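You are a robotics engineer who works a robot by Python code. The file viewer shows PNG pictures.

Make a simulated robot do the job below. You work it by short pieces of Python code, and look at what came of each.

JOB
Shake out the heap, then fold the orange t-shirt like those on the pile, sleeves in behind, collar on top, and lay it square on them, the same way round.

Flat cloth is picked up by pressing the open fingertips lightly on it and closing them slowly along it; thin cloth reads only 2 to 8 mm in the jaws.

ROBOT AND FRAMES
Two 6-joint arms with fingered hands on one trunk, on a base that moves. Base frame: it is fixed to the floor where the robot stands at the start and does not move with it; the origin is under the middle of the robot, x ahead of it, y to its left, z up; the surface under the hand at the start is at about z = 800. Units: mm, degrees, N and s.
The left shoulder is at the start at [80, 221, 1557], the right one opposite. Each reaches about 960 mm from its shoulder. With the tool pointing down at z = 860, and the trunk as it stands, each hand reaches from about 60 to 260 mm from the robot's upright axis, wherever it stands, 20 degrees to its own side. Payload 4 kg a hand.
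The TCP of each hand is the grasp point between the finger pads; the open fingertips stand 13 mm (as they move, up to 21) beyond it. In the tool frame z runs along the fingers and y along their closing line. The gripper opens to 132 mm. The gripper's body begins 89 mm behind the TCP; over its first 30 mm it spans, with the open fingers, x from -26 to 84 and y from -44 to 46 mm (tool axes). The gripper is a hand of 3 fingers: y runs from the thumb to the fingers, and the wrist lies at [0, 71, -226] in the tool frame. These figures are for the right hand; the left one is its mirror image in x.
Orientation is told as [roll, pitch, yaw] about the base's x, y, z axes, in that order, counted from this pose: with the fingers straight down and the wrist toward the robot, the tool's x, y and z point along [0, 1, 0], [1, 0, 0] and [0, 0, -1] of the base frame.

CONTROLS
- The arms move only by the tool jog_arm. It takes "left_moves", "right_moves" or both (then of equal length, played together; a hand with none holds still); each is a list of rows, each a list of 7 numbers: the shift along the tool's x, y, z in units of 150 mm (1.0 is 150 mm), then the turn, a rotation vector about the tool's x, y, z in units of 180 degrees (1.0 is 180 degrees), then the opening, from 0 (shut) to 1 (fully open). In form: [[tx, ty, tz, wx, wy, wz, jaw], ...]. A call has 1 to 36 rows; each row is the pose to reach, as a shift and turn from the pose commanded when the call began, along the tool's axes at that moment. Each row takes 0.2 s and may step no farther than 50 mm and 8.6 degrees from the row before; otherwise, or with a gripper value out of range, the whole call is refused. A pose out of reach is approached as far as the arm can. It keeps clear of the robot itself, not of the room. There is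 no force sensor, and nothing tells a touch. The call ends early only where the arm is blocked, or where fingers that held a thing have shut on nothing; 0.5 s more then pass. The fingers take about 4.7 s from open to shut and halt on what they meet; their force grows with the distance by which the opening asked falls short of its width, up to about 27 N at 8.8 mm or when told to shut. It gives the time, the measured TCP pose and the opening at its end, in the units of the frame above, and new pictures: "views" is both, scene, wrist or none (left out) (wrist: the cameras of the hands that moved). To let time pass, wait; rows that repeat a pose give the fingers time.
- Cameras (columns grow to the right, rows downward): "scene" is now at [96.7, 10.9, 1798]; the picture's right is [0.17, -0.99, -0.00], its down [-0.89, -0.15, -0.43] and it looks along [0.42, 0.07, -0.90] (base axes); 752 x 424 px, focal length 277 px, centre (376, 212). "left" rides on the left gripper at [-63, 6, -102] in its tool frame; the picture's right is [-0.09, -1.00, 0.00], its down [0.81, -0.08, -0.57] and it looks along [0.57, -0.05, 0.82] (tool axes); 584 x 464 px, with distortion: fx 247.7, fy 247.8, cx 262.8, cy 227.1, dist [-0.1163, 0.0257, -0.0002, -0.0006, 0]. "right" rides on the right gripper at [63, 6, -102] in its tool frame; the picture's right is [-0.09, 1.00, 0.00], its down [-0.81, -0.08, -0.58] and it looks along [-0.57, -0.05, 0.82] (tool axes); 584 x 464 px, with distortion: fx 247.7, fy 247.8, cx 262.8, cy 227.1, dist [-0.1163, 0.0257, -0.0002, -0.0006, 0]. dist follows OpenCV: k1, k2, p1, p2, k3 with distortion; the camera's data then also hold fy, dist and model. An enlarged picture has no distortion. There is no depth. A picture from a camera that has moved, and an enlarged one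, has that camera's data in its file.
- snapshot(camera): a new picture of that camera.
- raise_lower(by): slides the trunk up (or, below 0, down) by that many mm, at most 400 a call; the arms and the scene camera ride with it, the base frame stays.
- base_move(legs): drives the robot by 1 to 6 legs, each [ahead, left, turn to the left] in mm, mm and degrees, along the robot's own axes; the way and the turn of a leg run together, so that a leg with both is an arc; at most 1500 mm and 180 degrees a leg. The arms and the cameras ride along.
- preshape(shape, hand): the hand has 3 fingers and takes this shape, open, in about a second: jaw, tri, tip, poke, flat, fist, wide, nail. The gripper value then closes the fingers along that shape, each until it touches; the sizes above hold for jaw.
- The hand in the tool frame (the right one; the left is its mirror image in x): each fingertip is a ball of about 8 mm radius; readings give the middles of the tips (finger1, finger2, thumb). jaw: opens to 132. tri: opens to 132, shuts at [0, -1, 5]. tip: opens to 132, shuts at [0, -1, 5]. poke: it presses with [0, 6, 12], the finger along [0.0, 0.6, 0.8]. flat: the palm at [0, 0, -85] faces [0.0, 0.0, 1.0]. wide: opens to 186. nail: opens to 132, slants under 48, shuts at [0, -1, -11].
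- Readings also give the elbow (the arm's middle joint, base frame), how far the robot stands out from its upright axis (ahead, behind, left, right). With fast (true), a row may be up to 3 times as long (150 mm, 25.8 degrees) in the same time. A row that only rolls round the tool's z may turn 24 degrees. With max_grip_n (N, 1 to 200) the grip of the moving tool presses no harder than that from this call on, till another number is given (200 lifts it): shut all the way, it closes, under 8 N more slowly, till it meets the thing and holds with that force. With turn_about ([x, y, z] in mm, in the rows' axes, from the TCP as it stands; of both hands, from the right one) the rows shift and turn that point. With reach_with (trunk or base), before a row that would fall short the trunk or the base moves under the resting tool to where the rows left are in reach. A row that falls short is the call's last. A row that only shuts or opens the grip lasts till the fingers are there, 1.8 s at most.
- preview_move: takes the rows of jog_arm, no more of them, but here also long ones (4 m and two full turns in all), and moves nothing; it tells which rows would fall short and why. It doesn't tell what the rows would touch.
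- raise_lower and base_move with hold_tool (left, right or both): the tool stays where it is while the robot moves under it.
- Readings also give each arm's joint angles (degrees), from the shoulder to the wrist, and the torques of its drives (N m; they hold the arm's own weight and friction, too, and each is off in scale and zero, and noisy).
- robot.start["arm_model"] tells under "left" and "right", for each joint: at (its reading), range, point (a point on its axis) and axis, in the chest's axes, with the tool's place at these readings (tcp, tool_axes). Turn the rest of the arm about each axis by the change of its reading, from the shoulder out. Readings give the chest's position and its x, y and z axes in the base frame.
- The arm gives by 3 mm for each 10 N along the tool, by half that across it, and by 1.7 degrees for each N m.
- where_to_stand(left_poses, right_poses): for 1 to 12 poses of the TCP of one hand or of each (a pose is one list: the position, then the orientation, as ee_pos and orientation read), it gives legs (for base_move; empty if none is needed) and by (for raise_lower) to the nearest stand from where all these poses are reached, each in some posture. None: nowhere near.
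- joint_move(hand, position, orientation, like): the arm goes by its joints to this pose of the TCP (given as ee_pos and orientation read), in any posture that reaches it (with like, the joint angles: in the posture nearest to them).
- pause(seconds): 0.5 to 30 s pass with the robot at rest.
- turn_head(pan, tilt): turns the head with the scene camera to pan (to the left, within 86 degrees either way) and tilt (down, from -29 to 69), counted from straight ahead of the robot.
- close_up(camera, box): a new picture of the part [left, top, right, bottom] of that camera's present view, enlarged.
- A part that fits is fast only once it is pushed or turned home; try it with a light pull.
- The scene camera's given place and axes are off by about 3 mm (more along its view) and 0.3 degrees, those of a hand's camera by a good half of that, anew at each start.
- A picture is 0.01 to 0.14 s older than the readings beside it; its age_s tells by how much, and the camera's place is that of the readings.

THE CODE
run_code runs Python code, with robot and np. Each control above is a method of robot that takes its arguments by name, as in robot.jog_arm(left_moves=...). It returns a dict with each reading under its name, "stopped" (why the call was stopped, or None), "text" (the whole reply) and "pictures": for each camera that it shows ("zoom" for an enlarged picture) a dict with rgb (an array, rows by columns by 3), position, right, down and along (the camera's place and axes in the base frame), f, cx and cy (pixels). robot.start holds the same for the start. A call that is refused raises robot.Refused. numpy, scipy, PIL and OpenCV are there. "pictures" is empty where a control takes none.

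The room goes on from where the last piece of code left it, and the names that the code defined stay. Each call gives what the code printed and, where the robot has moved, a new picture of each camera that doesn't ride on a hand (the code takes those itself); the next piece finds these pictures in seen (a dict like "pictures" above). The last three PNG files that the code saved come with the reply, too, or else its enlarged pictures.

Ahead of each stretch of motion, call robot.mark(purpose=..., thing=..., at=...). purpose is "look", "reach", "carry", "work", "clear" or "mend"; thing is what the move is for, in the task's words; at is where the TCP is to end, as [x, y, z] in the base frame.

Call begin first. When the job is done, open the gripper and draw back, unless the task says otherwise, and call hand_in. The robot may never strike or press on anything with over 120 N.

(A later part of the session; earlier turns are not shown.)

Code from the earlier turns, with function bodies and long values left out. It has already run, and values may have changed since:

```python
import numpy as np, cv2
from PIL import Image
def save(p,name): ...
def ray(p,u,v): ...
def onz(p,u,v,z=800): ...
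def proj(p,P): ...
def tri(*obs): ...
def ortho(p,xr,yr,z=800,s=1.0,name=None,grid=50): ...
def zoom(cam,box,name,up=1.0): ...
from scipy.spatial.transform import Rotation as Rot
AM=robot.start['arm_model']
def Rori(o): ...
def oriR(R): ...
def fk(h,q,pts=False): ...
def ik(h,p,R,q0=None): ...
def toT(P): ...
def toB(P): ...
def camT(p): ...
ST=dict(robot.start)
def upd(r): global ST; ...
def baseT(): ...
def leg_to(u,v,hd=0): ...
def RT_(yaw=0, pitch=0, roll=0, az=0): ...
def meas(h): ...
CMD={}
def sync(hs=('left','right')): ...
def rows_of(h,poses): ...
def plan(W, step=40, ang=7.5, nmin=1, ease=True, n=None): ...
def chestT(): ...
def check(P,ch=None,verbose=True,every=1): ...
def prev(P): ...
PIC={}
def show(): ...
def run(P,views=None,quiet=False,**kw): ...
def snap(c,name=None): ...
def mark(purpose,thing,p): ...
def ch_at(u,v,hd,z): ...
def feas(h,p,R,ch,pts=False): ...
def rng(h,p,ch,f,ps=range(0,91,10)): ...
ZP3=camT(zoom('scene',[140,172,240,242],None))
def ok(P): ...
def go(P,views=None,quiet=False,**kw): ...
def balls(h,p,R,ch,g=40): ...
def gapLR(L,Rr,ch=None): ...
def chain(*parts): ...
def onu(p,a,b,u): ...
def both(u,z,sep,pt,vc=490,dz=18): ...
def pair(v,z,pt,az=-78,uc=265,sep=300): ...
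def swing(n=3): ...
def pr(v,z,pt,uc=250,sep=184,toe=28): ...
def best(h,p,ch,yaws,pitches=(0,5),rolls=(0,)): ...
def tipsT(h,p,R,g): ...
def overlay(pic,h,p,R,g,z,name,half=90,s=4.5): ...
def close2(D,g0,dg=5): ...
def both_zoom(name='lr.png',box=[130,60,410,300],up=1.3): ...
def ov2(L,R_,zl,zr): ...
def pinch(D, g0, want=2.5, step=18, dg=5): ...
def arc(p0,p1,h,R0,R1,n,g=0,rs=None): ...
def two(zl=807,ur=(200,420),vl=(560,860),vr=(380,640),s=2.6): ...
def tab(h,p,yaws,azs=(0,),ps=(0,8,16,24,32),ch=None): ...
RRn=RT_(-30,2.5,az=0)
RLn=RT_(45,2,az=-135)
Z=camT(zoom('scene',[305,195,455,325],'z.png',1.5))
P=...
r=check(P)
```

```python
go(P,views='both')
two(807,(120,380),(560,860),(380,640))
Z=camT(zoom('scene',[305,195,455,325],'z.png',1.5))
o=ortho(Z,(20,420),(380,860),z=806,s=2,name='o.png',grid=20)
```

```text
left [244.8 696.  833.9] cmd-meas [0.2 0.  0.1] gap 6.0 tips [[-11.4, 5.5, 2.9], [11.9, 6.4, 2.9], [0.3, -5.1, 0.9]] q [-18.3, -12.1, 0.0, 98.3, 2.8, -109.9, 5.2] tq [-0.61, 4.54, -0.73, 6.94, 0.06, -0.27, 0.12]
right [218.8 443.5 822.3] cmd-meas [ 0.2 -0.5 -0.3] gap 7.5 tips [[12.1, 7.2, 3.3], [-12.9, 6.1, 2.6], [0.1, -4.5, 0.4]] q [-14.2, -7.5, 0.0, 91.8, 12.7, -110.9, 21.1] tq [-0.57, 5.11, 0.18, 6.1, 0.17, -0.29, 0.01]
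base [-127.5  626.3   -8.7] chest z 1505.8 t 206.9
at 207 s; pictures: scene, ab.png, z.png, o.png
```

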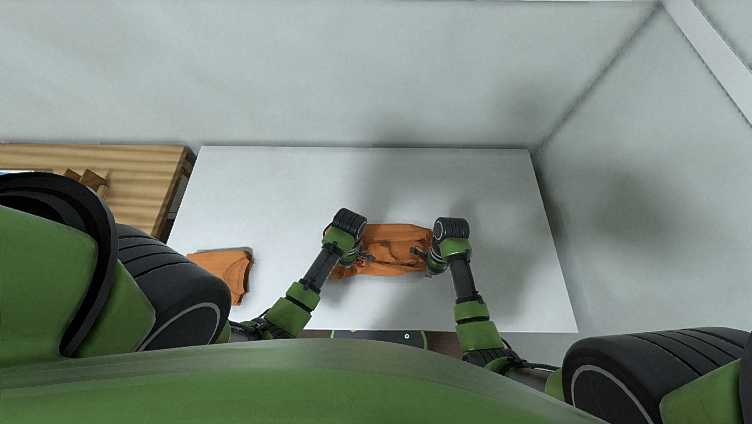

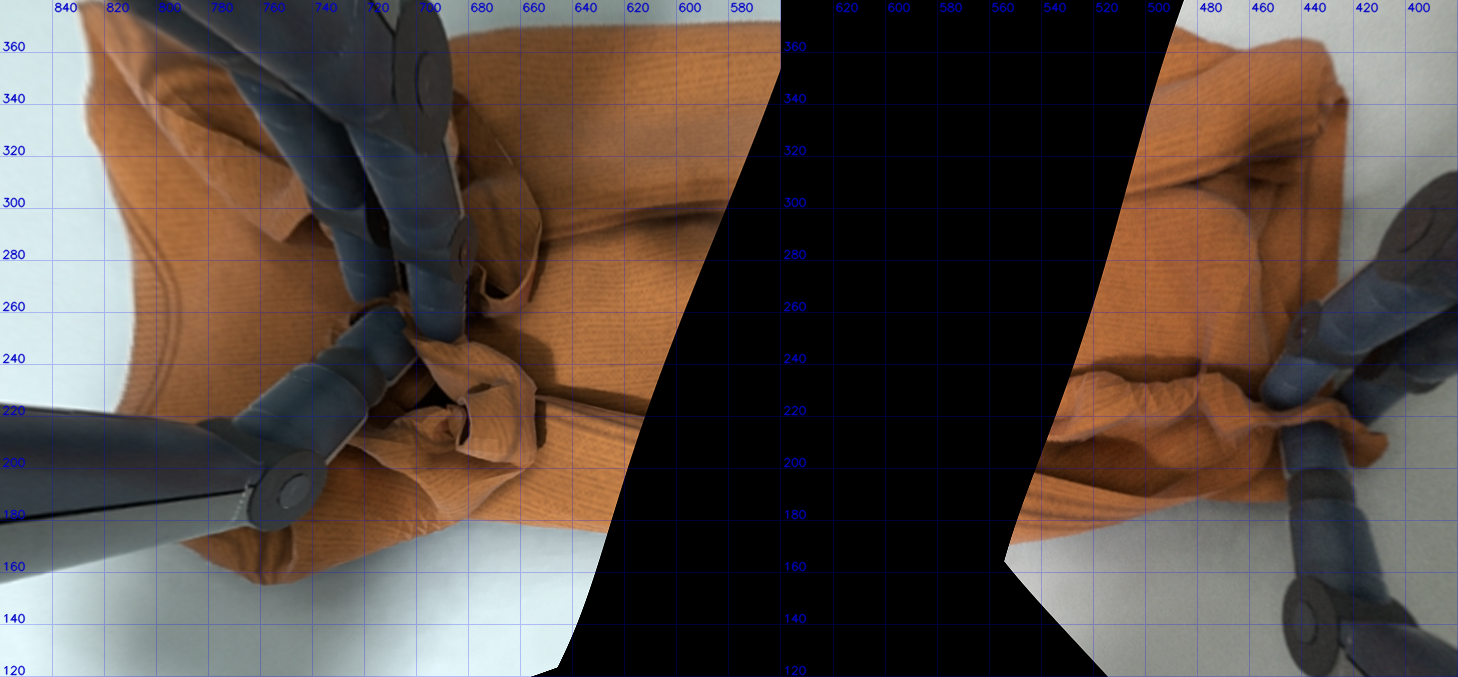

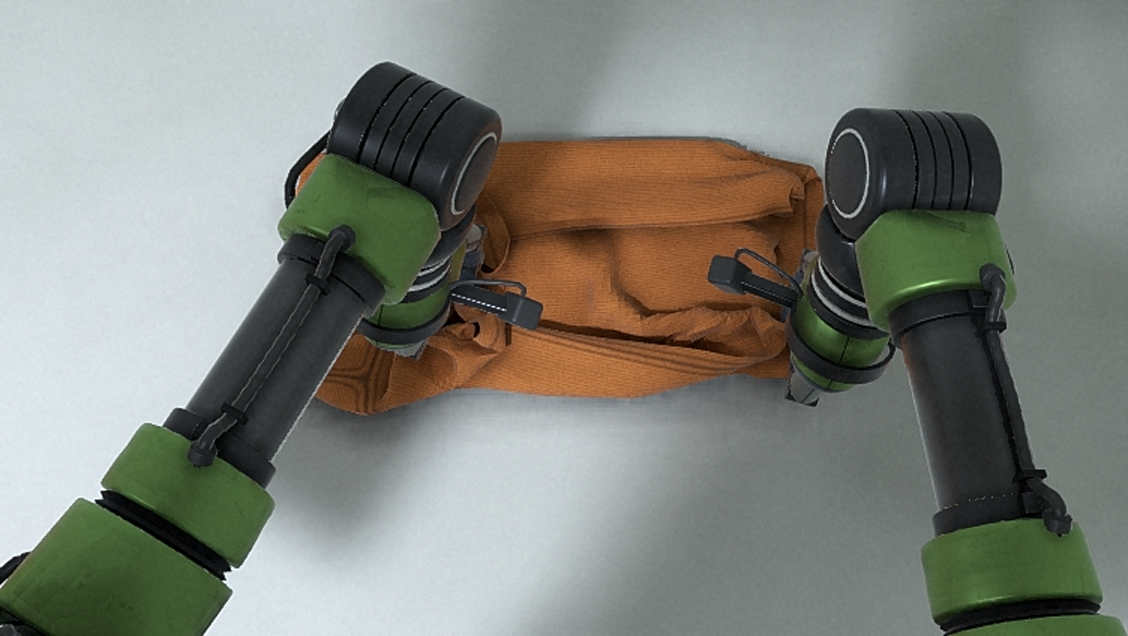

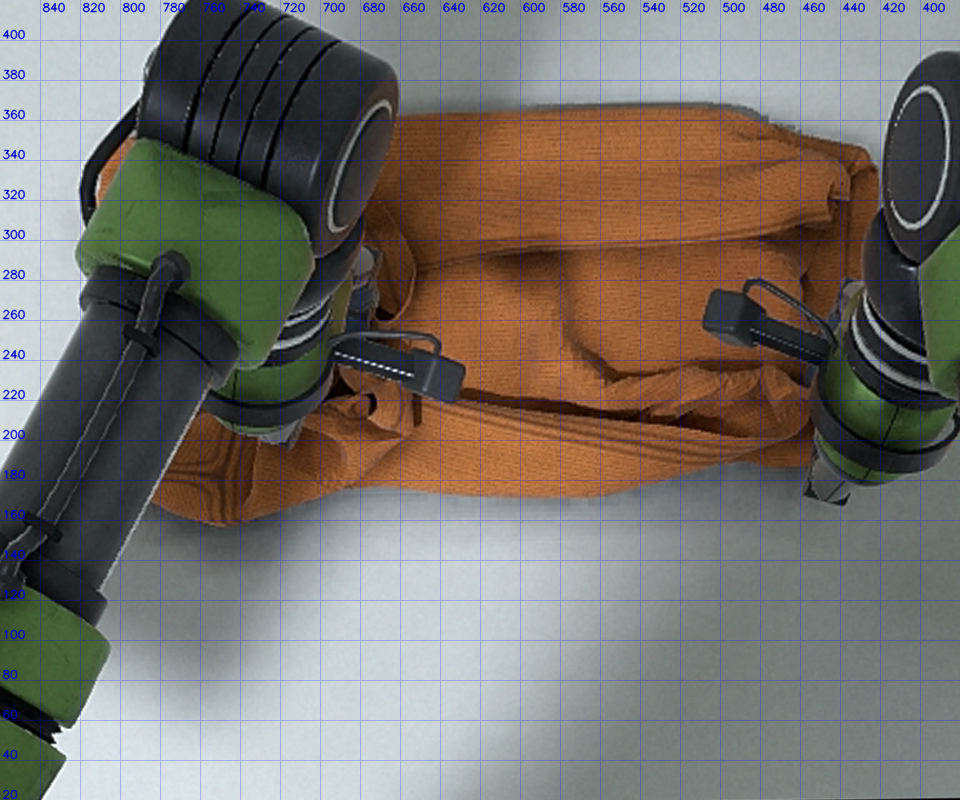

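```python
mark('work','near side of the orange t-shirt',(278,692,838))
P=plan({'left':[((262,694,842),RT_(-22,17,az=-22),0),((278,692,838),RT_(-22,17,az=-20),0)],
        'right':[((225,439,825),RT_(-14,12,az=0),0),((231,434,822),RT_(-12,12,az=0),0)]},step=12)
r=check(P);print([x[1][5] for x in r['left']],[x[1][5] for x in r['right']])
go(P,views='both')
two(807,(120,380),(560,860),(380,640))
Z=camT(zoom('scene',[305,195,455,325],'z.png',1.5))
o=ortho(Z,(20,420),(380,860),z=806,s=2,name='o.png',grid=20)
```

```text
left 3 errs [0, 0, 0] q_end [-17, -7, 0, 94, 1, -110, 4]
right 3 errs [0, 0, 0] q_end [-13, -6, 0, 90, 10, -111, 17]
[-111, -111, -110] [-111, -111, -111]
left [277.4 692.2 838.2] cmd-meas [ 0.6 -0.2 -0.2] gap 6.0 tips [[-11.4, 5.5, 2.9], [11.9, 6.4, 2.9], [0.3, -5.1, 0.9]] q [-17.3, -8.0, 0.0, 95.3, 1.0, -110.3, 4.2] tq [-0.42, 5.7, -0.78, 6.66, 0.08, -0.21, 0.04]
right [231.  434.4 821.9] cmd-meas [ 0.  -0.4  0.1] gap 7.5 tips [[12.1, 7.2, 3.3], [-12.9, 6.1, 2.6], [0.1, -4.5, 0.4]] q [-13.0, -6.2, 0.0, 90.6, 10.2, -110.8, 16.5] tq [-0.73, 5.85, 0.41, 6.11, 0.06, -0.19, -0.07]
base [-127.5  626.3   -8.7] chest z 1505.8 t 208.4
at 209 s; pictures: scene, ab.png, z.png, o.png
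```

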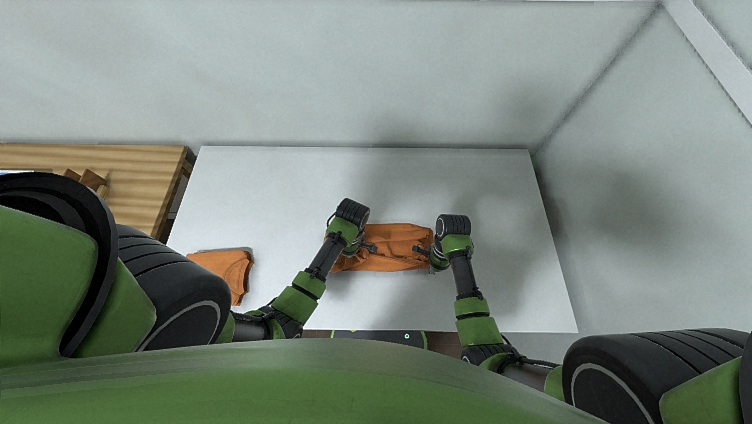

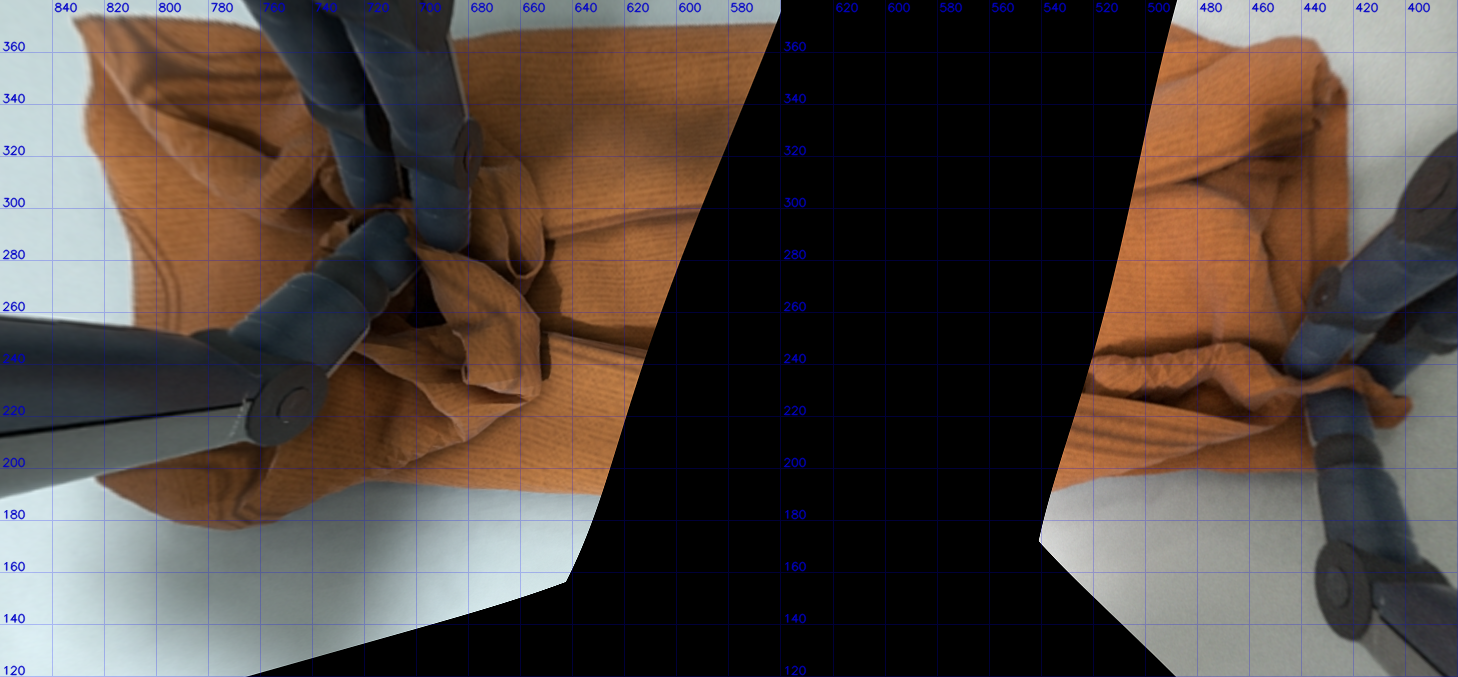

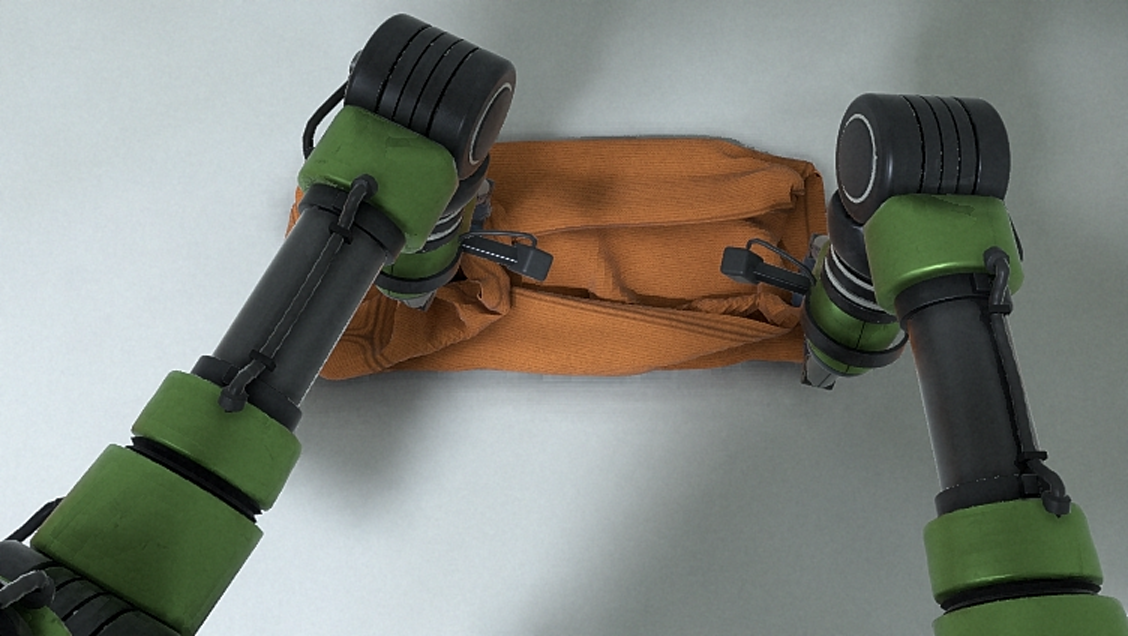

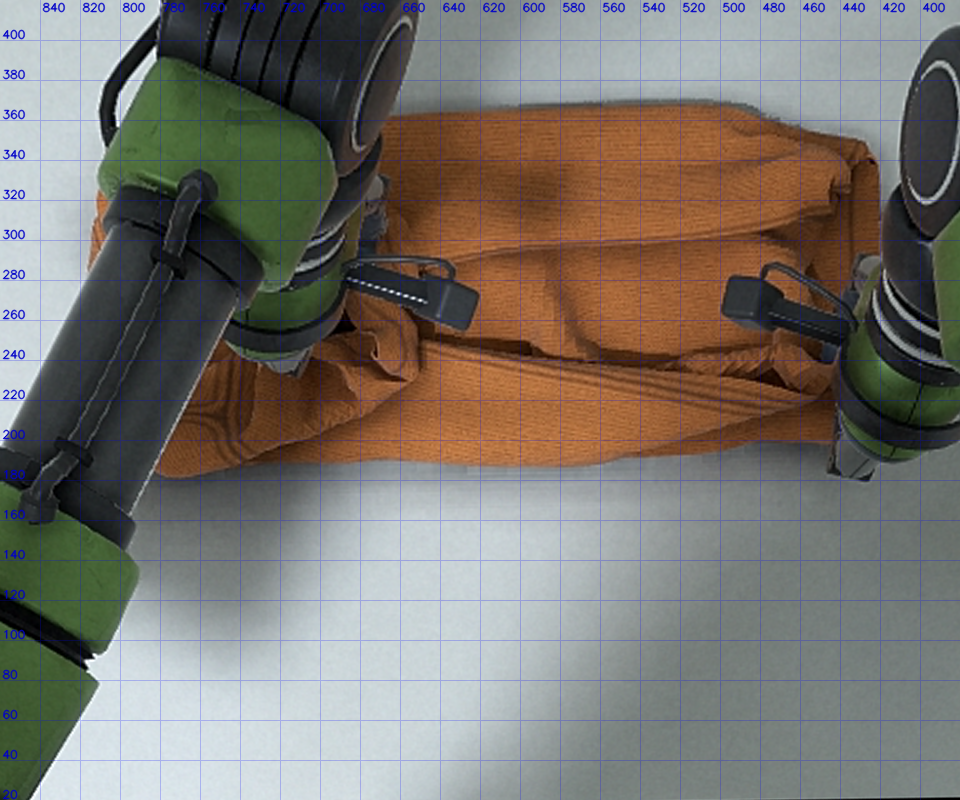

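```python
ZP=camT(zoom('scene',[180,238,270,312],'zs.png',1.3))
ortho(ZP3,(20,300),(1000,1320),z=826,s=3,name='o.png',grid=20)
ortho(ZP,(20,300),(1000,1320),z=826,s=3,name='o2.png',grid=20)
print(ZP3['position'])
```

```text
[-177.79105215  431.75163205 1720.9       ]
at 209 s; pictures: zs.png, o.png, o2.png
```

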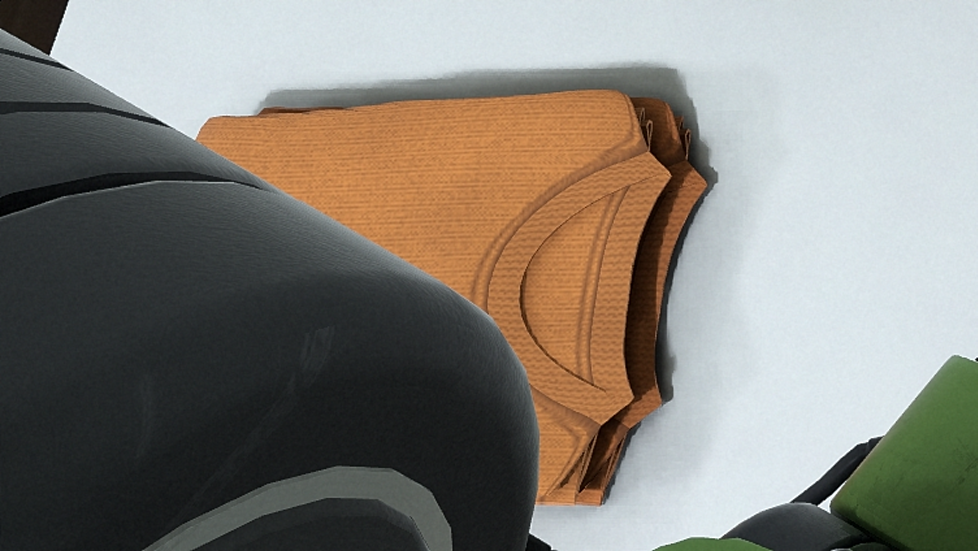

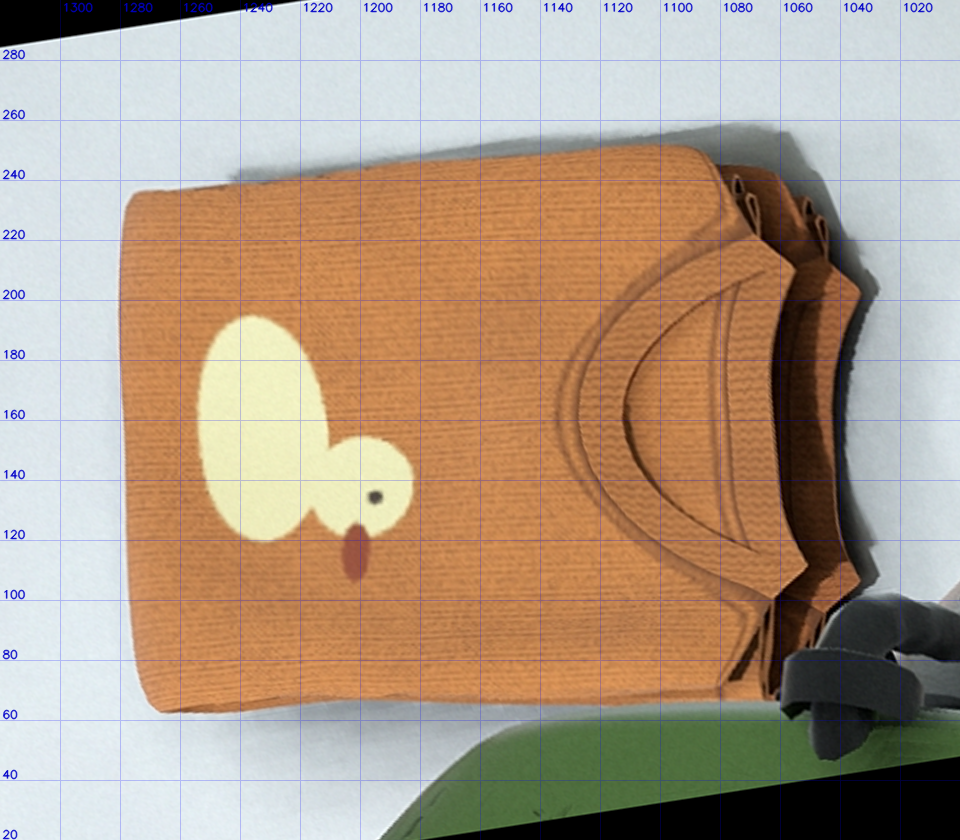

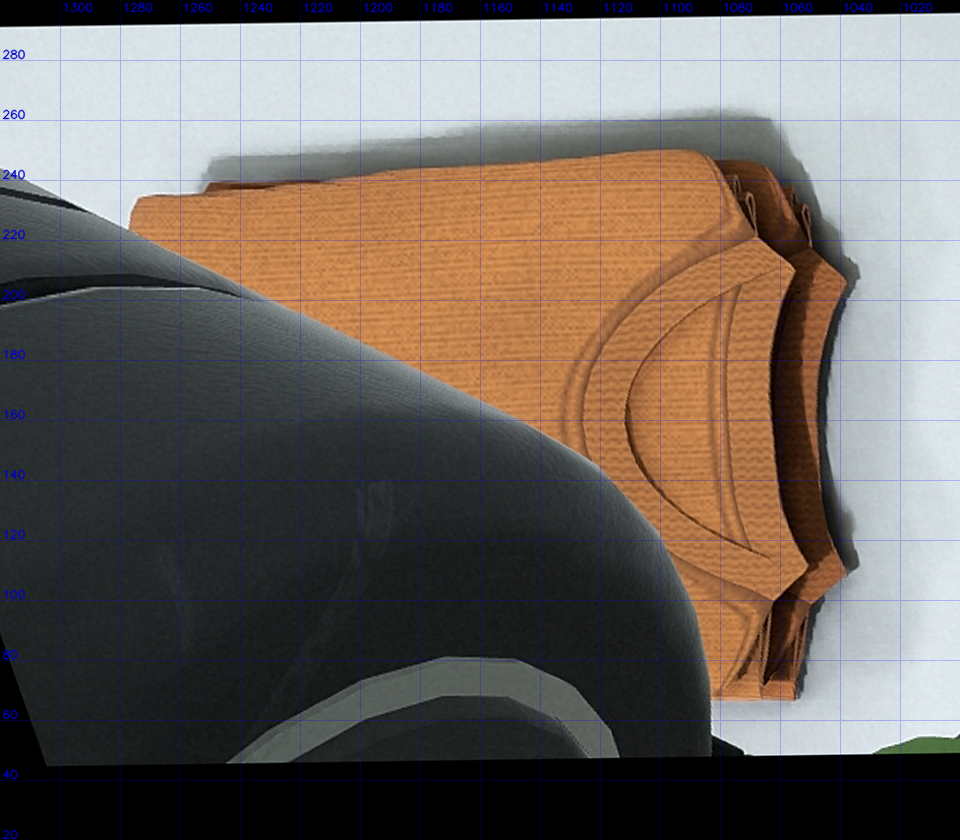

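View /workdir/runs/start0/pile.png

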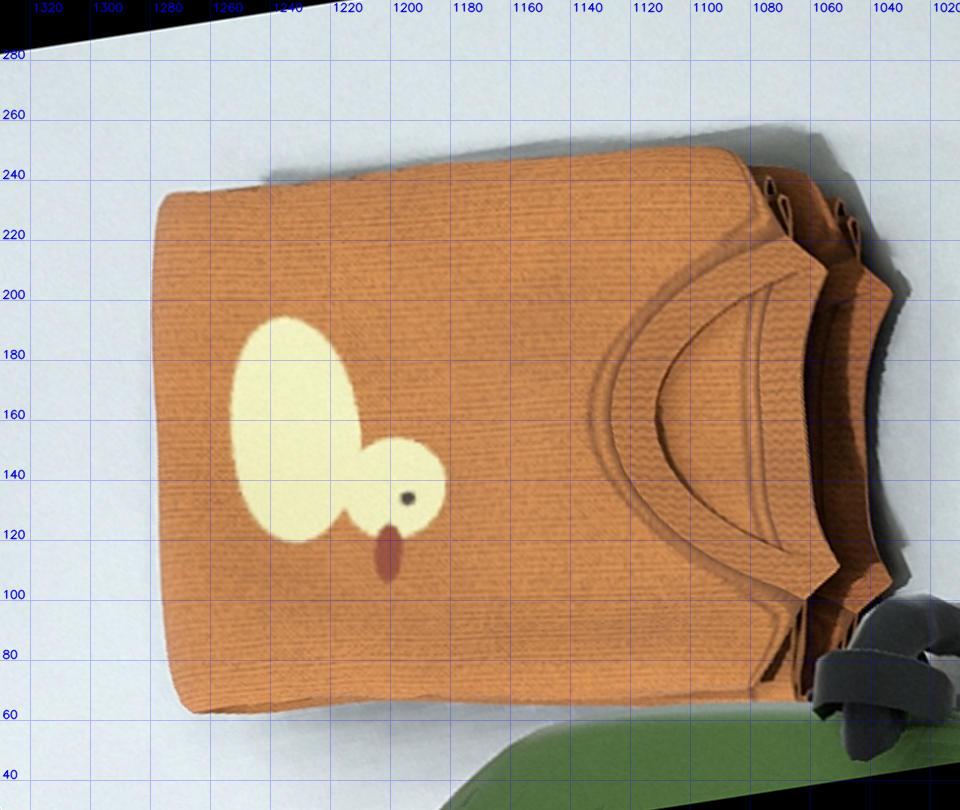

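```python
import time
t=time.time()
for i in range(10): gapLR(CMD['left'],CMD['right'])
print((time.time()-t)/10)
print({k:ST[k] for k in ST if 'stand' in k or 'ahead' in k or 'extent' in k or 'base' in k})
```

```text
0.025993967056274415
{'stands out': [470.0, 290.0, 310.0, 310.0]}
at 209 s; pictures: none, as the robot has not moved
```

```python
def Ry_(a): # rotation about -y by a (rad)
    c,s=np.cos(a),np.sin(a);return np.array([[c,0,-s],[0,1,0],[s,0,c]])
def Rz_(a):
    c,s=np.cos(a),np.sin(a);return np.array([[c,-s,0],[s,c,0],[0,0,1]])
GEO={}
for h in('left','right'):
    m=AM[h];Pt=np.array(m['point']);A=np.array(m['axis']);TA=np.array(m['tool_axes']).T
    GEO[h]=dict(S=Pt[1].copy(),u=Pt[3]-Pt[1],f=Pt[5]-Pt[3],w=TA.T@(Pt[5]-np.array(m['tcp'])),TA=TA,a4=A[4]/np.linalg.norm(A[4]),a6=A[6]/np.linalg.norm(A[6]),at=np.array(m['at']),rg=np.array(m['range']),A=A)
def aik(h,p,R,ch):
    c,Rc=ch;G=GEO[h];p=Rc.T@(np.array(p,float)-c);R=Rc.T@R
    W=p+R@G['w'];d=W-G['S'];a0=np.arctan2(d[1],d[0]);r=np.hypot(d[0],d[1]);D=np.hypot(r,d[2])
    L1=np.hypot(G['u'][0],G['u'][2]);L2=np.hypot(G['f'][0],G['f'][2])
    over=max(0,D-(L1+L2-4));D=min(D,L1+L2-4)
    b=np.arctan2(d[2],r);t1=b-np.arccos((L1*L1+D*D-L2*L2)/(2*L1*D));t2=b+np.arccos((L2*L2+D*D-L1*L1)/(2*L2*D))
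    d1=t1-np.arctan2(G['u'][2],G['u'][0]);d2=t2-np.arctan2(G['f'][2],G['f'][0])
    R3=Rz_(a0)@Ry_(d2);M=R3.T@R@G['TA'].T
    a4=G['a4'];a6=G['a6'];y=np.array([0,-1.,0]);x=M@a6
    ang=np.arccos(np.clip(a4@x,-1,1));ang0=np.arccos(a4@a6)
    # at 'at' the bend is ang0, with q5=-115.9; bend grows as q5 falls
    d5=-(ang-ang0);x1=Ry_(d5)@a6
    if abs(np.arccos(np.clip(a4@x1,-1,1))-ang)>.02: d5=-d5;x1=Ry_(d5)@a6
    e1=x1-a4*(a4@x1);e2=x-a4*(a4@x);d4=np.arctan2(a4@np.cross(e1,e2),e1@e2)
    N=(Rot.from_rotvec(a4*d4).as_matrix()@Ry_(d5)).T@M;d6=np.arctan2(a6@np.cross(y,N@y),y@(N@y))
    q=G['at']+np.degrees([a0*np.sign(G['A'][0][2]),d1,0,d2-d1,d4,d5,d6])
    E=G['S']+Rz_(a0)@Ry_(d1)@G['u']
    return q,over,(Rc@G['S']+c,Rc@E+c,Rc@W+c)
ch=chestT()
for h in('left','right'):
    print(aik(h,CMD[h][0],CMD[h][1],ch)[0].round(1),ST[h+'_joint angles'])
for h,p,R in[('left',(78,722,815),RT_(45,16,az=45)),('right',(335,440,815),RT_(-90,5)),('right',(335,440,815),RT_(90,5))]:
    print(aik(h,p,R,ch)[0].round(1),feas(h,np.array(p,float),R,ch))
```

```text
[ -16.8   -7.4    0.    94.3    0.9 -110.1    3.9] [-17.3, -8.0, 0.0, 95.3, 1.0, -110.3, 4.2]
[ -25.6   -3.5    0.    87.    19.3 -107.2   30. ] [-13.0, -6.2, 0.0, 90.6, 10.2, -110.8, 16.5]
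[-37.4 -33.7   0.  109.2  24.7 -76.5  85.1] (array([-37.84266799, -33.65777022,   0.        , 109.22828753,
        24.84257161, -76.30424569,  85.45430739]), np.float64(5.777300754608838e-12))
[-17.8   7.5   0.   71.3  51.5 -71.9  87.1] (array([ -5.00766559,   5.07780605,   0.        ,  74.87099457,
        40.82529222, -81.02183454,  77.47421865]), np.float64(1.709318278545993e-11))
[-37.6  10.2   0.   67.9 -31.6 -95.1 -55.9] (array([-24.82949818,   7.65368763,   0.        ,  71.65609642,
       -39.47312587, -88.41057916, -67.71439871]), np.float64(3.2613054772768817e-13))
at 209 s; pictures: none, as the robot has not moved
```

```python
_aikL=aik
My=np.diag([1,-1,1.]);Mx=np.diag([-1,1,1.])
def aik(h,p,R,ch):
    if h=='left': return _aikL(h,p,R,ch)
    c,Rc=ch;pl=My@(Rc.T@(np.array(p,float)-c));Rl=My@(Rc.T@R)@Mx
    q,o,J=_aikL('left',pl,Rl,(np.zeros(3),np.eye(3)))
    return q,o,tuple(Rc@(My@x)+c for x in J)
print(aik('right',CMD['right'][0],CMD['right'][1],ch)[0].round(1),ST['right_joint angles'])
def fballs(h,p,R,ch,g=40):
    q,o,(S,E,W)=aik(h,p,R,ch);p=np.array(p,float);sx=1 if h=='right' else -1
    k=45+g*.27
    L=[(0,20,-150,42),(0,0,-115,47),(65,6,-104,24),(40,6,-118,16)]
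    for x in(-12,12): L+=[(x,35,-90,15),(x,(35+k)/2,-62,15),(x,k,-35,15),(x,(k+g/2+8)/2,-15,10),(x,g/2+8,5,9)]
    L+=[(0,-35,-90,15),(0,-(35+k)/2,-62,15),(0,-k,-35,15),(0,-(k+g/2+8)/2,-15,10),(0,-g/2-8,5,9)]
    L=np.array(L,float);L[:,0]*=sx;Pp=p+L[:,:3]@R.T
    s=np.linspace(0,1,8)[:,None]
    C=np.vstack([Pp,S+(E-S)*s,E+(W-E)*s,[E,W,(W+Pp[0])/2]]);r=np.r_[L[:,3],[62]*8,[45]*8,75,66,42]
    rg=GEO['left']['rg'];m=min(min(q[i]-rg[i][0],rg[i][1]-q[i]) for i in(0,1,3,4,5,6))
    if o>0: m=min(m,-o/3)
    m=min(m,q[3]-22)
    return C,r,m,q
def fgap(a,b): return (np.linalg.norm(a[0][:,None]-b[0][None],axis=-1)-a[1][:,None]-b[1][None]).min()
def pairs(ch,pl,pr,Ls,Rs,g=40,top=4,mm=3,pen=None):
    A=[(x,fballs('left',pl,RT_(*x),ch,g)) for x in Ls];A=[a for a in A if a[1][2]>=mm]
    B=[(x,fballs('right',pr,RT_(*x),ch,g)) for x in Rs];B=[a for a in B if a[1][2]>=mm]
    out=[(min(fgap(a[1],b[1]),45)-(pen(a[0],b[0]) if pen else 0),round(fgap(a[1],b[1])),a[0],b[0]) for a in A for b in B]
    out.sort(key=lambda x:-x[0]);return out[:top],len(A),len(B)
# pinch poses: (yaw, lean along the closing line, lean across it, az=yaw)
def fam(yaws,ps=(0,),rs=(-16,-8,0,8,16)): return [(y,p,r,y) for y in yaws for p in ps for r in rs]
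pen=lambda a,b:.5*(abs(a[2])+abs(b[2]))+.25*(abs(abs(a[0])-90)+abs(abs(b[0])-90))
t=time.time()
for st in[(-127.5,626,-8.7,1506),(-127,560,15,1506),(-120,480,30,1506),(-110,450,45,1506),(-110,400,60,1506)]:
    c=ch_at(*st);print('stand',st)
    for nm,(a,b) in{'hem':((212,440,815),(335,440,815)),'sh':((205,800,817),(335,800,817))}.items():
        for asg,(pl,pr) in{'Lnear':(a,b),'Lfar':(b,a)}.items():
            F=fam((60,75,90,105,120,-60,-75,-90,-105,-120))
            r=pairs(c,pl,pr,F,F,pen=pen,top=2)
            print('  ',nm,asg,[(x[1],x[2][0],x[2][2],x[3][0],x[3][2]) for x in r[0]],r[1:])
print(time.time()-t)
```

```text
[ -12.6   -5.6    0.    89.7   10.1 -110.8   16.3] [-13.0, -6.2, 0.0, 90.6, 10.2, -110.8, 16.5]
stand (-127.5, 626, -8.7, 1506)
   hem Lnear [(50, 90, -16, -90, -16), (50, 75, -16, -90, -16)] (42, 50)
   hem Lfar [(51, 90, 0, 105, -16), (47, 90, 8, 90, -16)] (25, 48)
   sh Lnear [(45, -120, 8, -90, 0), (55, -105, 16, -90, 0)] (47, 16)
   sh Lfar [(43, 90, 8, -60, 16), (43, 90, 16, -75, 16)] (49, 30)
stand (-127, 560, 15, 1506)
   hem Lnear [(49, 90, -16, -90, -16), (50, 75, -16, -90, -16)] (37, 48)
   hem Lfar [(57, 90, 0, 120, -16), (39, 90, 0, 105, -16)] (17, 43)
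   sh Lnear [(43, -90, 16, -90, 0), (47, -105, 8, -75, 0)] (48, 21)
   sh Lfar [(50, 90, 16, -90, 16), (40, 90, 16, -90, 8)] (50, 33)
stand (-120, 480, 30, 1506)
   hem Lnear [(50, 90, -16, -90, -16), (46, 120, -8, -90, -16)] (46, 43)
   hem Lfar [(44, 90, 0, 120, -16), (37, 120, 8, -105, 16)] (16, 37)
   sh Lnear [(46, -105, 8, -90, 0), (46, -90, 0, -90, -16)] (49, 19)
   sh Lfar [(39, 105, 8, -90, 16), (40, 105, 8, -75, 16)] (35, 27)
stand (-110, 450, 45, 1506)
   hem Lnear [(50, 90, -16, -90, -16), (50, 75, -16, -90, -16)] (42, 43)
   hem Lfar [(28, 120, 0, -120, 16), (18, 120, 0, -90, 16)] (9, 38)
   sh Lnear [(47, -105, 8, -90, 0), (46, -90, 0, -90, -16)] (50, 26)
   sh Lfar [(10, 105, -8, -75, 16), (13, 105, -8, -60, 16)] (17, 43)
stand (-110, 400, 60, 1506)
   hem Lnear [(50, 90, -16, -90, -16), (50, 75, -16, -90, -16)] (37, 43)
   hem Lfar [(-3, 105, -16, -120, 16), (-13, 105, -16, -90, 16)] (3, 37)
   sh Lnear [(47, -105, 8, -90, 0), (47, -90, 0, -90, -16)] (30, 27)
   sh Lfar [] (0, 44)
2.528021812438965
at 209 s; pictures: none, as the robot has not moved
```

```python
def famV(yaws,lv,lu):
    # lv: lean of the fingers toward +v, lu: lean toward -u  (az=90)
    return [(y,p,r,90) for y in yaws for p in lv for r in lu]
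def pen2(a,b): return .9*(abs(a[2])+abs(b[2]))+.22*(abs(abs(a[0])-90)+abs(abs(b[0])-90))
def pairs(ch,pl,pr,Ls,Rs,g=40,top=4,mm=3,pen=None,cap=25):
    A=[(x,fballs('left',pl,RT_(*x),ch,g)) for x in Ls];A=[a for a in A if a[1][2]>=mm]
    B=[(x,fballs('right',pr,RT_(*x),ch,g)) for x in Rs];B=[a for a in B if a[1][2]>=mm]
    out=[]
    for a in A:
        for b in B:
            gp=fgap(a[1],b[1]);out.append((min(gp,cap)-(pen(a[0],b[0]) if pen else 0),round(gp),a[0],b[0]))
    out.sort(key=lambda x:-x[0]);return out[:top],len(A),len(B)
PY=(50,65,80,90,100,115,130);NY=tuple(-y for y in PY)
t=time.time()
for st in[(-127.5,626,-8.7,1506),(-127,600,20,1506),(-120,520,40,1506)]:
    c=ch_at(*st);print('stand',st)
    for nm,(a,b,lv) in{'hem':((208,440,815),(338,440,815),(3,)),'sh':((198,800,817),(342,800,817),(-6,))}.items():
        for asg,(pl,pr) in{'Lnear':(a,b),'Lfar':(b,a)}.items():
            s=''
            for yl,yr in((PY,PY),(PY,NY),(NY,PY),(NY,NY)):
                r=pairs(c,pl,pr,famV(yl,lv,(-8,-4,0,4,8)),famV(yr,lv,(-8,-4,0,4,8)),pen=pen2,top=1)
                s+=' | '+(' '.join('sc%d g%d L(%d,%d) R(%d,%d)'%(x[0],x[1],x[2][0],x[2][2],x[3][0],x[3][2]) for x in r[0]) or '-')
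            print('  ',nm,asg,s)
print(time.time()-t)
```

```text
stand (-127.5, 626, -8.7, 1506)
   hem Lnear  | sc-13 g19 L(130,-8) R(50,8) | sc10 g25 L(90,-8) R(-90,8) | sc-32 g-8 L(-130,0) R(50,8) | sc-19 g12 L(-130,-8) R(-50,8)
   hem Lfar  | sc16 g29 L(90,0) R(130,0) | sc16 g26 L(90,0) R(-130,0) | - | -
   sh Lnear  | - | sc15 g23 L(115,0) R(-100,0) | - | sc14 g32 L(-130,0) R(-100,0)
   sh Lfar  | sc-51 g-32 L(90,4) R(130,-8) | sc8 g9 L(90,0) R(-90,0) | sc-63 g-44 L(-90,4) R(130,-8) | sc-44 g-27 L(-50,0) R(-100,-8)
stand (-127, 600, 20, 1506)
   hem Lnear  | sc-47 g-26 L(115,-8) R(50,0) | sc0 g8 L(90,0) R(-90,8) | sc-71 g-52 L(-130,-8) R(90,4) | sc-59 g-44 L(-130,-8) R(-90,0)
   hem Lfar  | sc-3 g22 L(100,-8) R(130,-8) | sc3 g25 L(115,-4) R(-130,-4) | - | -
   sh Lnear  | sc3 g27 L(130,-4) R(130,0) | sc17 g23 L(115,0) R(-90,0) | sc0 g24 L(-115,-8) R(130,4) | sc18 g24 L(-115,0) R(-90,0)
   sh Lfar  | sc3 g27 L(50,4) R(130,0) | sc17 g25 L(90,8) R(-90,0) | sc0 g21 L(-65,8) R(130,0) | sc-3 g27 L(-50,4) R(-130,-8)
stand (-120, 520, 40, 1506)
   hem Lnear  | sc-38 g-17 L(115,-8) R(65,4) | sc3 g11 L(90,0) R(-90,8) | sc-45 g-30 L(-130,-8) R(90,0) | sc-58 g-42 L(-130,-8) R(-90,0)
   hem Lfar  | sc-35 g-7 L(115,-8) R(130,-8) | sc-4 g24 L(115,-8) R(-130,-8) | - | -
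   sh Lnear  | sc4 g23 L(130,-4) R(115,0) | sc17 g23 L(115,0) R(-90,0) | sc6 g30 L(-115,-8) R(115,0) | sc20 g25 L(-100,0) R(-80,0)
   sh Lfar  | sc-16 g5 L(115,0) R(130,-8) | sc3 g9 L(115,0) R(-90,0) | sc-17 g4 L(-100,4) R(130,-8) | sc-2 g19 L(-100,4) R(-130,-8)
1.8519599437713623
at 209 s; pictures: none, as the robot has not moved
```

```python
LY=(75,90,105,120);RY=(-75,-90,-105,-120)
def pen3(w):
    return lambda a,b:.4*(abs(a[2])+abs(b[2]))+.22*(abs(abs(a[0])-90)+abs(abs(b[0])-90))+.25*(abs(a[1]-w)+abs(b[1]-w))
def trial(st,ph,asgs=('Lnear','Lfar')):
    c=ch_at(*st);print('stand',st)
    for nm,(a,b,w) in ph.items():
        s=''
        for asg in asgs:
            pl,pr=(a,b) if asg=='Lnear' else (b,a)
            r=pairs(c,pl,pr,famV(LY,(w-30,w-15,w,w+15,w+30),(-24,-12,0,12,24)),famV(RY,(w-30,w-15,w,w+15,w+30),(-24,-12,0,12,24)),g=8,pen=pen3(w),top=1,cap=30)
            s+=' | '+asg+' '+(' '.join('sc%d g%d L%s R%s'%(x[0],x[1],x[2][:3],x[3][:3]) for x in r[0]) or '- %d %d'%r[1:])
        print('  ',nm,s)
t=time.time()
trial((-127.5,626,-8.7,1506),{'apex':((205,610,965),(340,610,965),0),'end':((200,790,835),(340,790,835),-15),'lift':((200,700,1040),(340,700,1040),0)})
for st in[(-127,900,-8,1506),(-150,950,0,1506),(-150,900,20,1506),(-170,900,40,1506),(-170,900,40,1620),(-150,950,0,1620)]:
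    trial(st,{'over':((90,1265,1055),(225,1265,1055),0),'mid':((90,1160,985),(228,1160,985),15),'lay':((90,1085,855),(230,1085,855),25)})
print(time.time()-t)
```

```text
stand (-127.5, 626, -8.7, 1506)
   apex  | Lnear sc21 g30 L(105, 0, 0) R(-90, 0, 12) | Lfar sc21 g30 L(90, 0, 12) R(-105, 0, 0)
   end  | Lnear sc21 g33 L(90, -15, -12) R(-90, 0, 0) | Lfar sc21 g33 L(90, -15, 0) R(-90, 0, -12)
   lift  | Lnear sc23 g28 L(90, 0, 0) R(-90, 0, 12) | Lfar sc21 g33 L(90, -15, 0) R(-90, 0, -12)
stand (-127, 900, -8, 1506)
   over  | Lnear - 0 58 | Lfar sc-37 g-16 L(120, 30, 0) R(-90, -30, 0)
   mid  | Lnear sc21 g32 L(105, 15, -12) R(-90, 15, 0) | Lfar sc15 g40 L(105, 15, 0) R(-105, 45, 0)
   lay  | Lnear sc22 g28 L(90, 25, 0) R(-90, 25, 12) | Lfar sc22 g28 L(90, 25, 12) R(-90, 25, 0)
stand (-150, 950, 0, 1506)
   over  | Lnear - 0 71 | Lfar sc-14 g13 L(120, -15, -24) R(-90, 30, 0)
   mid  | Lnear sc21 g32 L(105, 15, -12) R(-90, 15, 0) | Lfar sc19 g40 L(90, 0, 0) R(-105, 30, 0)
   lay  | Lnear sc22 g28 L(90, 25, 0) R(-90, 25, 12) | Lfar sc22 g28 L(90, 25, 12) R(-90, 25, 0)
stand (-150, 900, 20, 1506)
   over  | Lnear sc14 g35 L(120, 15, -12) R(-90, 0, 0) | Lfar sc0 g26 L(120, -30, -12) R(-90, 30, 0)
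   mid  | Lnear sc21 g32 L(105, 15, -12) R(-90, 15, 0) | Lfar sc19 g40 L(90, 15, 0) R(-105, 45, 0)
   lay  | Lnear sc22 g28 L(90, 25, 0) R(-90, 25, 12) | Lfar sc22 g28 L(90, 25, 12) R(-90, 25, 0)
stand (-170, 900, 40, 1506)
   over  | Lnear sc18 g40 L(120, 0, -12) R(-90, 0, 0) | Lfar sc10 g30 L(105, -15, -12) R(-90, 30, 0)
   mid  | Lnear sc21 g32 L(105, 15, -12) R(-90, 15, 0) | Lfar sc19 g30 L(90, 15, 0) R(-120, 30, 0)
   lay  | Lnear sc22 g28 L(90, 25, 0) R(-90, 25, 12) | Lfar sc22 g28 L(90, 25, 12) R(-90, 25, 0)
stand (-170, 900, 40, 1620)
   over  | Lnear sc21 g30 L(105, 0, 0) R(-90, 0, 12) | Lfar sc19 g38 L(90, 0, 0) R(-105, 30, 0)
   mid  | Lnear sc21 g32 L(105, 15, -12) R(-90, 15, 0) | Lfar sc21 g32 L(90, 0, 12) R(-90, 15, 0)
   lay  | Lnear sc22 g28 L(90, 25, 0) R(-90, 25, 12) | Lfar sc18 g31 L(105, 25, 0) R(-105, 25, -12)
stand (-150, 950, 0, 1620)
   over  | Lnear sc19 g35 L(120, 0, 0) R(-90, 15, 0) | Lfar sc14 g28 L(105, 0, 0) R(-105, 30, 0)
   mid  | Lnear sc21 g32 L(105, 15, -12) R(-90, 15, 0) | Lfar sc21 g32 L(90, 15, 12) R(-105, 15, 0)
   lay  | Lnear sc22 g28 L(90, 25, 0) R(-90, 25, 12) | Lfar sc22 g28 L(90, 25, 12) R(-90, 25, 0)
12.488659858703613
at 209 s; pictures: none, as the robot has not moved
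```

```python
pL,RL,_=CMD['left'];pR,RR,_=CMD['right']
mark('clear','near side of the orange t-shirt',(280,670,895))
A={'left':[(np.array([279,692,834.]),RL,13),(np.array([282,691,835.]),RL,20),(np.array([287,689,841.]),RL,26)],
   'right':[(np.array([232,434,822.]),RR,13),(np.array([236,434,823.]),RR,20),(np.array([244,434,829.]),RR,26)]}
P=chain(A,lambda:plan({'left':[((292,686,862),RT_(-15,19,az=-20),30),((270,655,895),RT_(22,16,az=-10),38)],
                       'right':[((262,433,850),RT_(-22,13,az=0),30),((310,425,880),RT_(-60,8,az=0),38)]},step=35))
r=check(P);print([x[1][5] for x in r['left']],[x[1][5] for x in r['right']])
print(min(gapLR(a,b)[0] for a,b in zip(P['left'],P['right'])))
go(P,views='both')
two(810,(150,400),(560,860),(380,640))
Z=camT(zoom('scene',[305,195,455,325],'z.png',1.5))
o=ortho(Z,(120,420),(380,860),z=808,s=2,name='o.png',grid=20)
```

```text
left 11 errs [0, 0, 0, 0, 0, 0, 0, 0, 0, 0, 0] q_end [-17, -9, 0, 105, 26, -108, 50]
right 11 errs [0, 0, 0, 0, 0, 0, 0, 0, 0, 0, 0] q_end [-4, 3, 0, 89, 34, -107, 59]
[-109, -110, -111, -111, -112, -113, -113, -113, -111, -109, -108] [-111, -111, -112, -112, -113, -113, -112, -111, -110, -108, -107]
93
left [269.6 654.8 895.3] cmd-meas [ 0.4  0.2 -0.3] gap 35.1 tips [[-11.8, 25.9, 5.9], [11.5, 26.6, 6.3], [-0.4, -26.9, 4.2]] q [-17.3, -9.9, 0.0, 106.2, 25.6, -107.5, 50.2] tq [-0.71, 4.63, -0.73, 7.74, 0.51, -0.18, -0.03]
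right [310.2 425.5 880.1] cmd-meas [-0.2 -0.5 -0.1] gap 36.9 tips [[12.7, 26.9, 4.6], [-11.9, 25.6, 6.2], [-0.3, -27.6, 4.2]] q [-4.2, 2.2, 0.0, 90.2, 34.4, -106.7, 59.1] tq [-0.72, 9.38, 0.12, 6.99, 0.5, 0.02, -0.08]
base [-127.5  626.3   -8.7] chest z 1505.8 t 211.8
at 212 s; pictures: scene, ab.png, z.png, o.png
```

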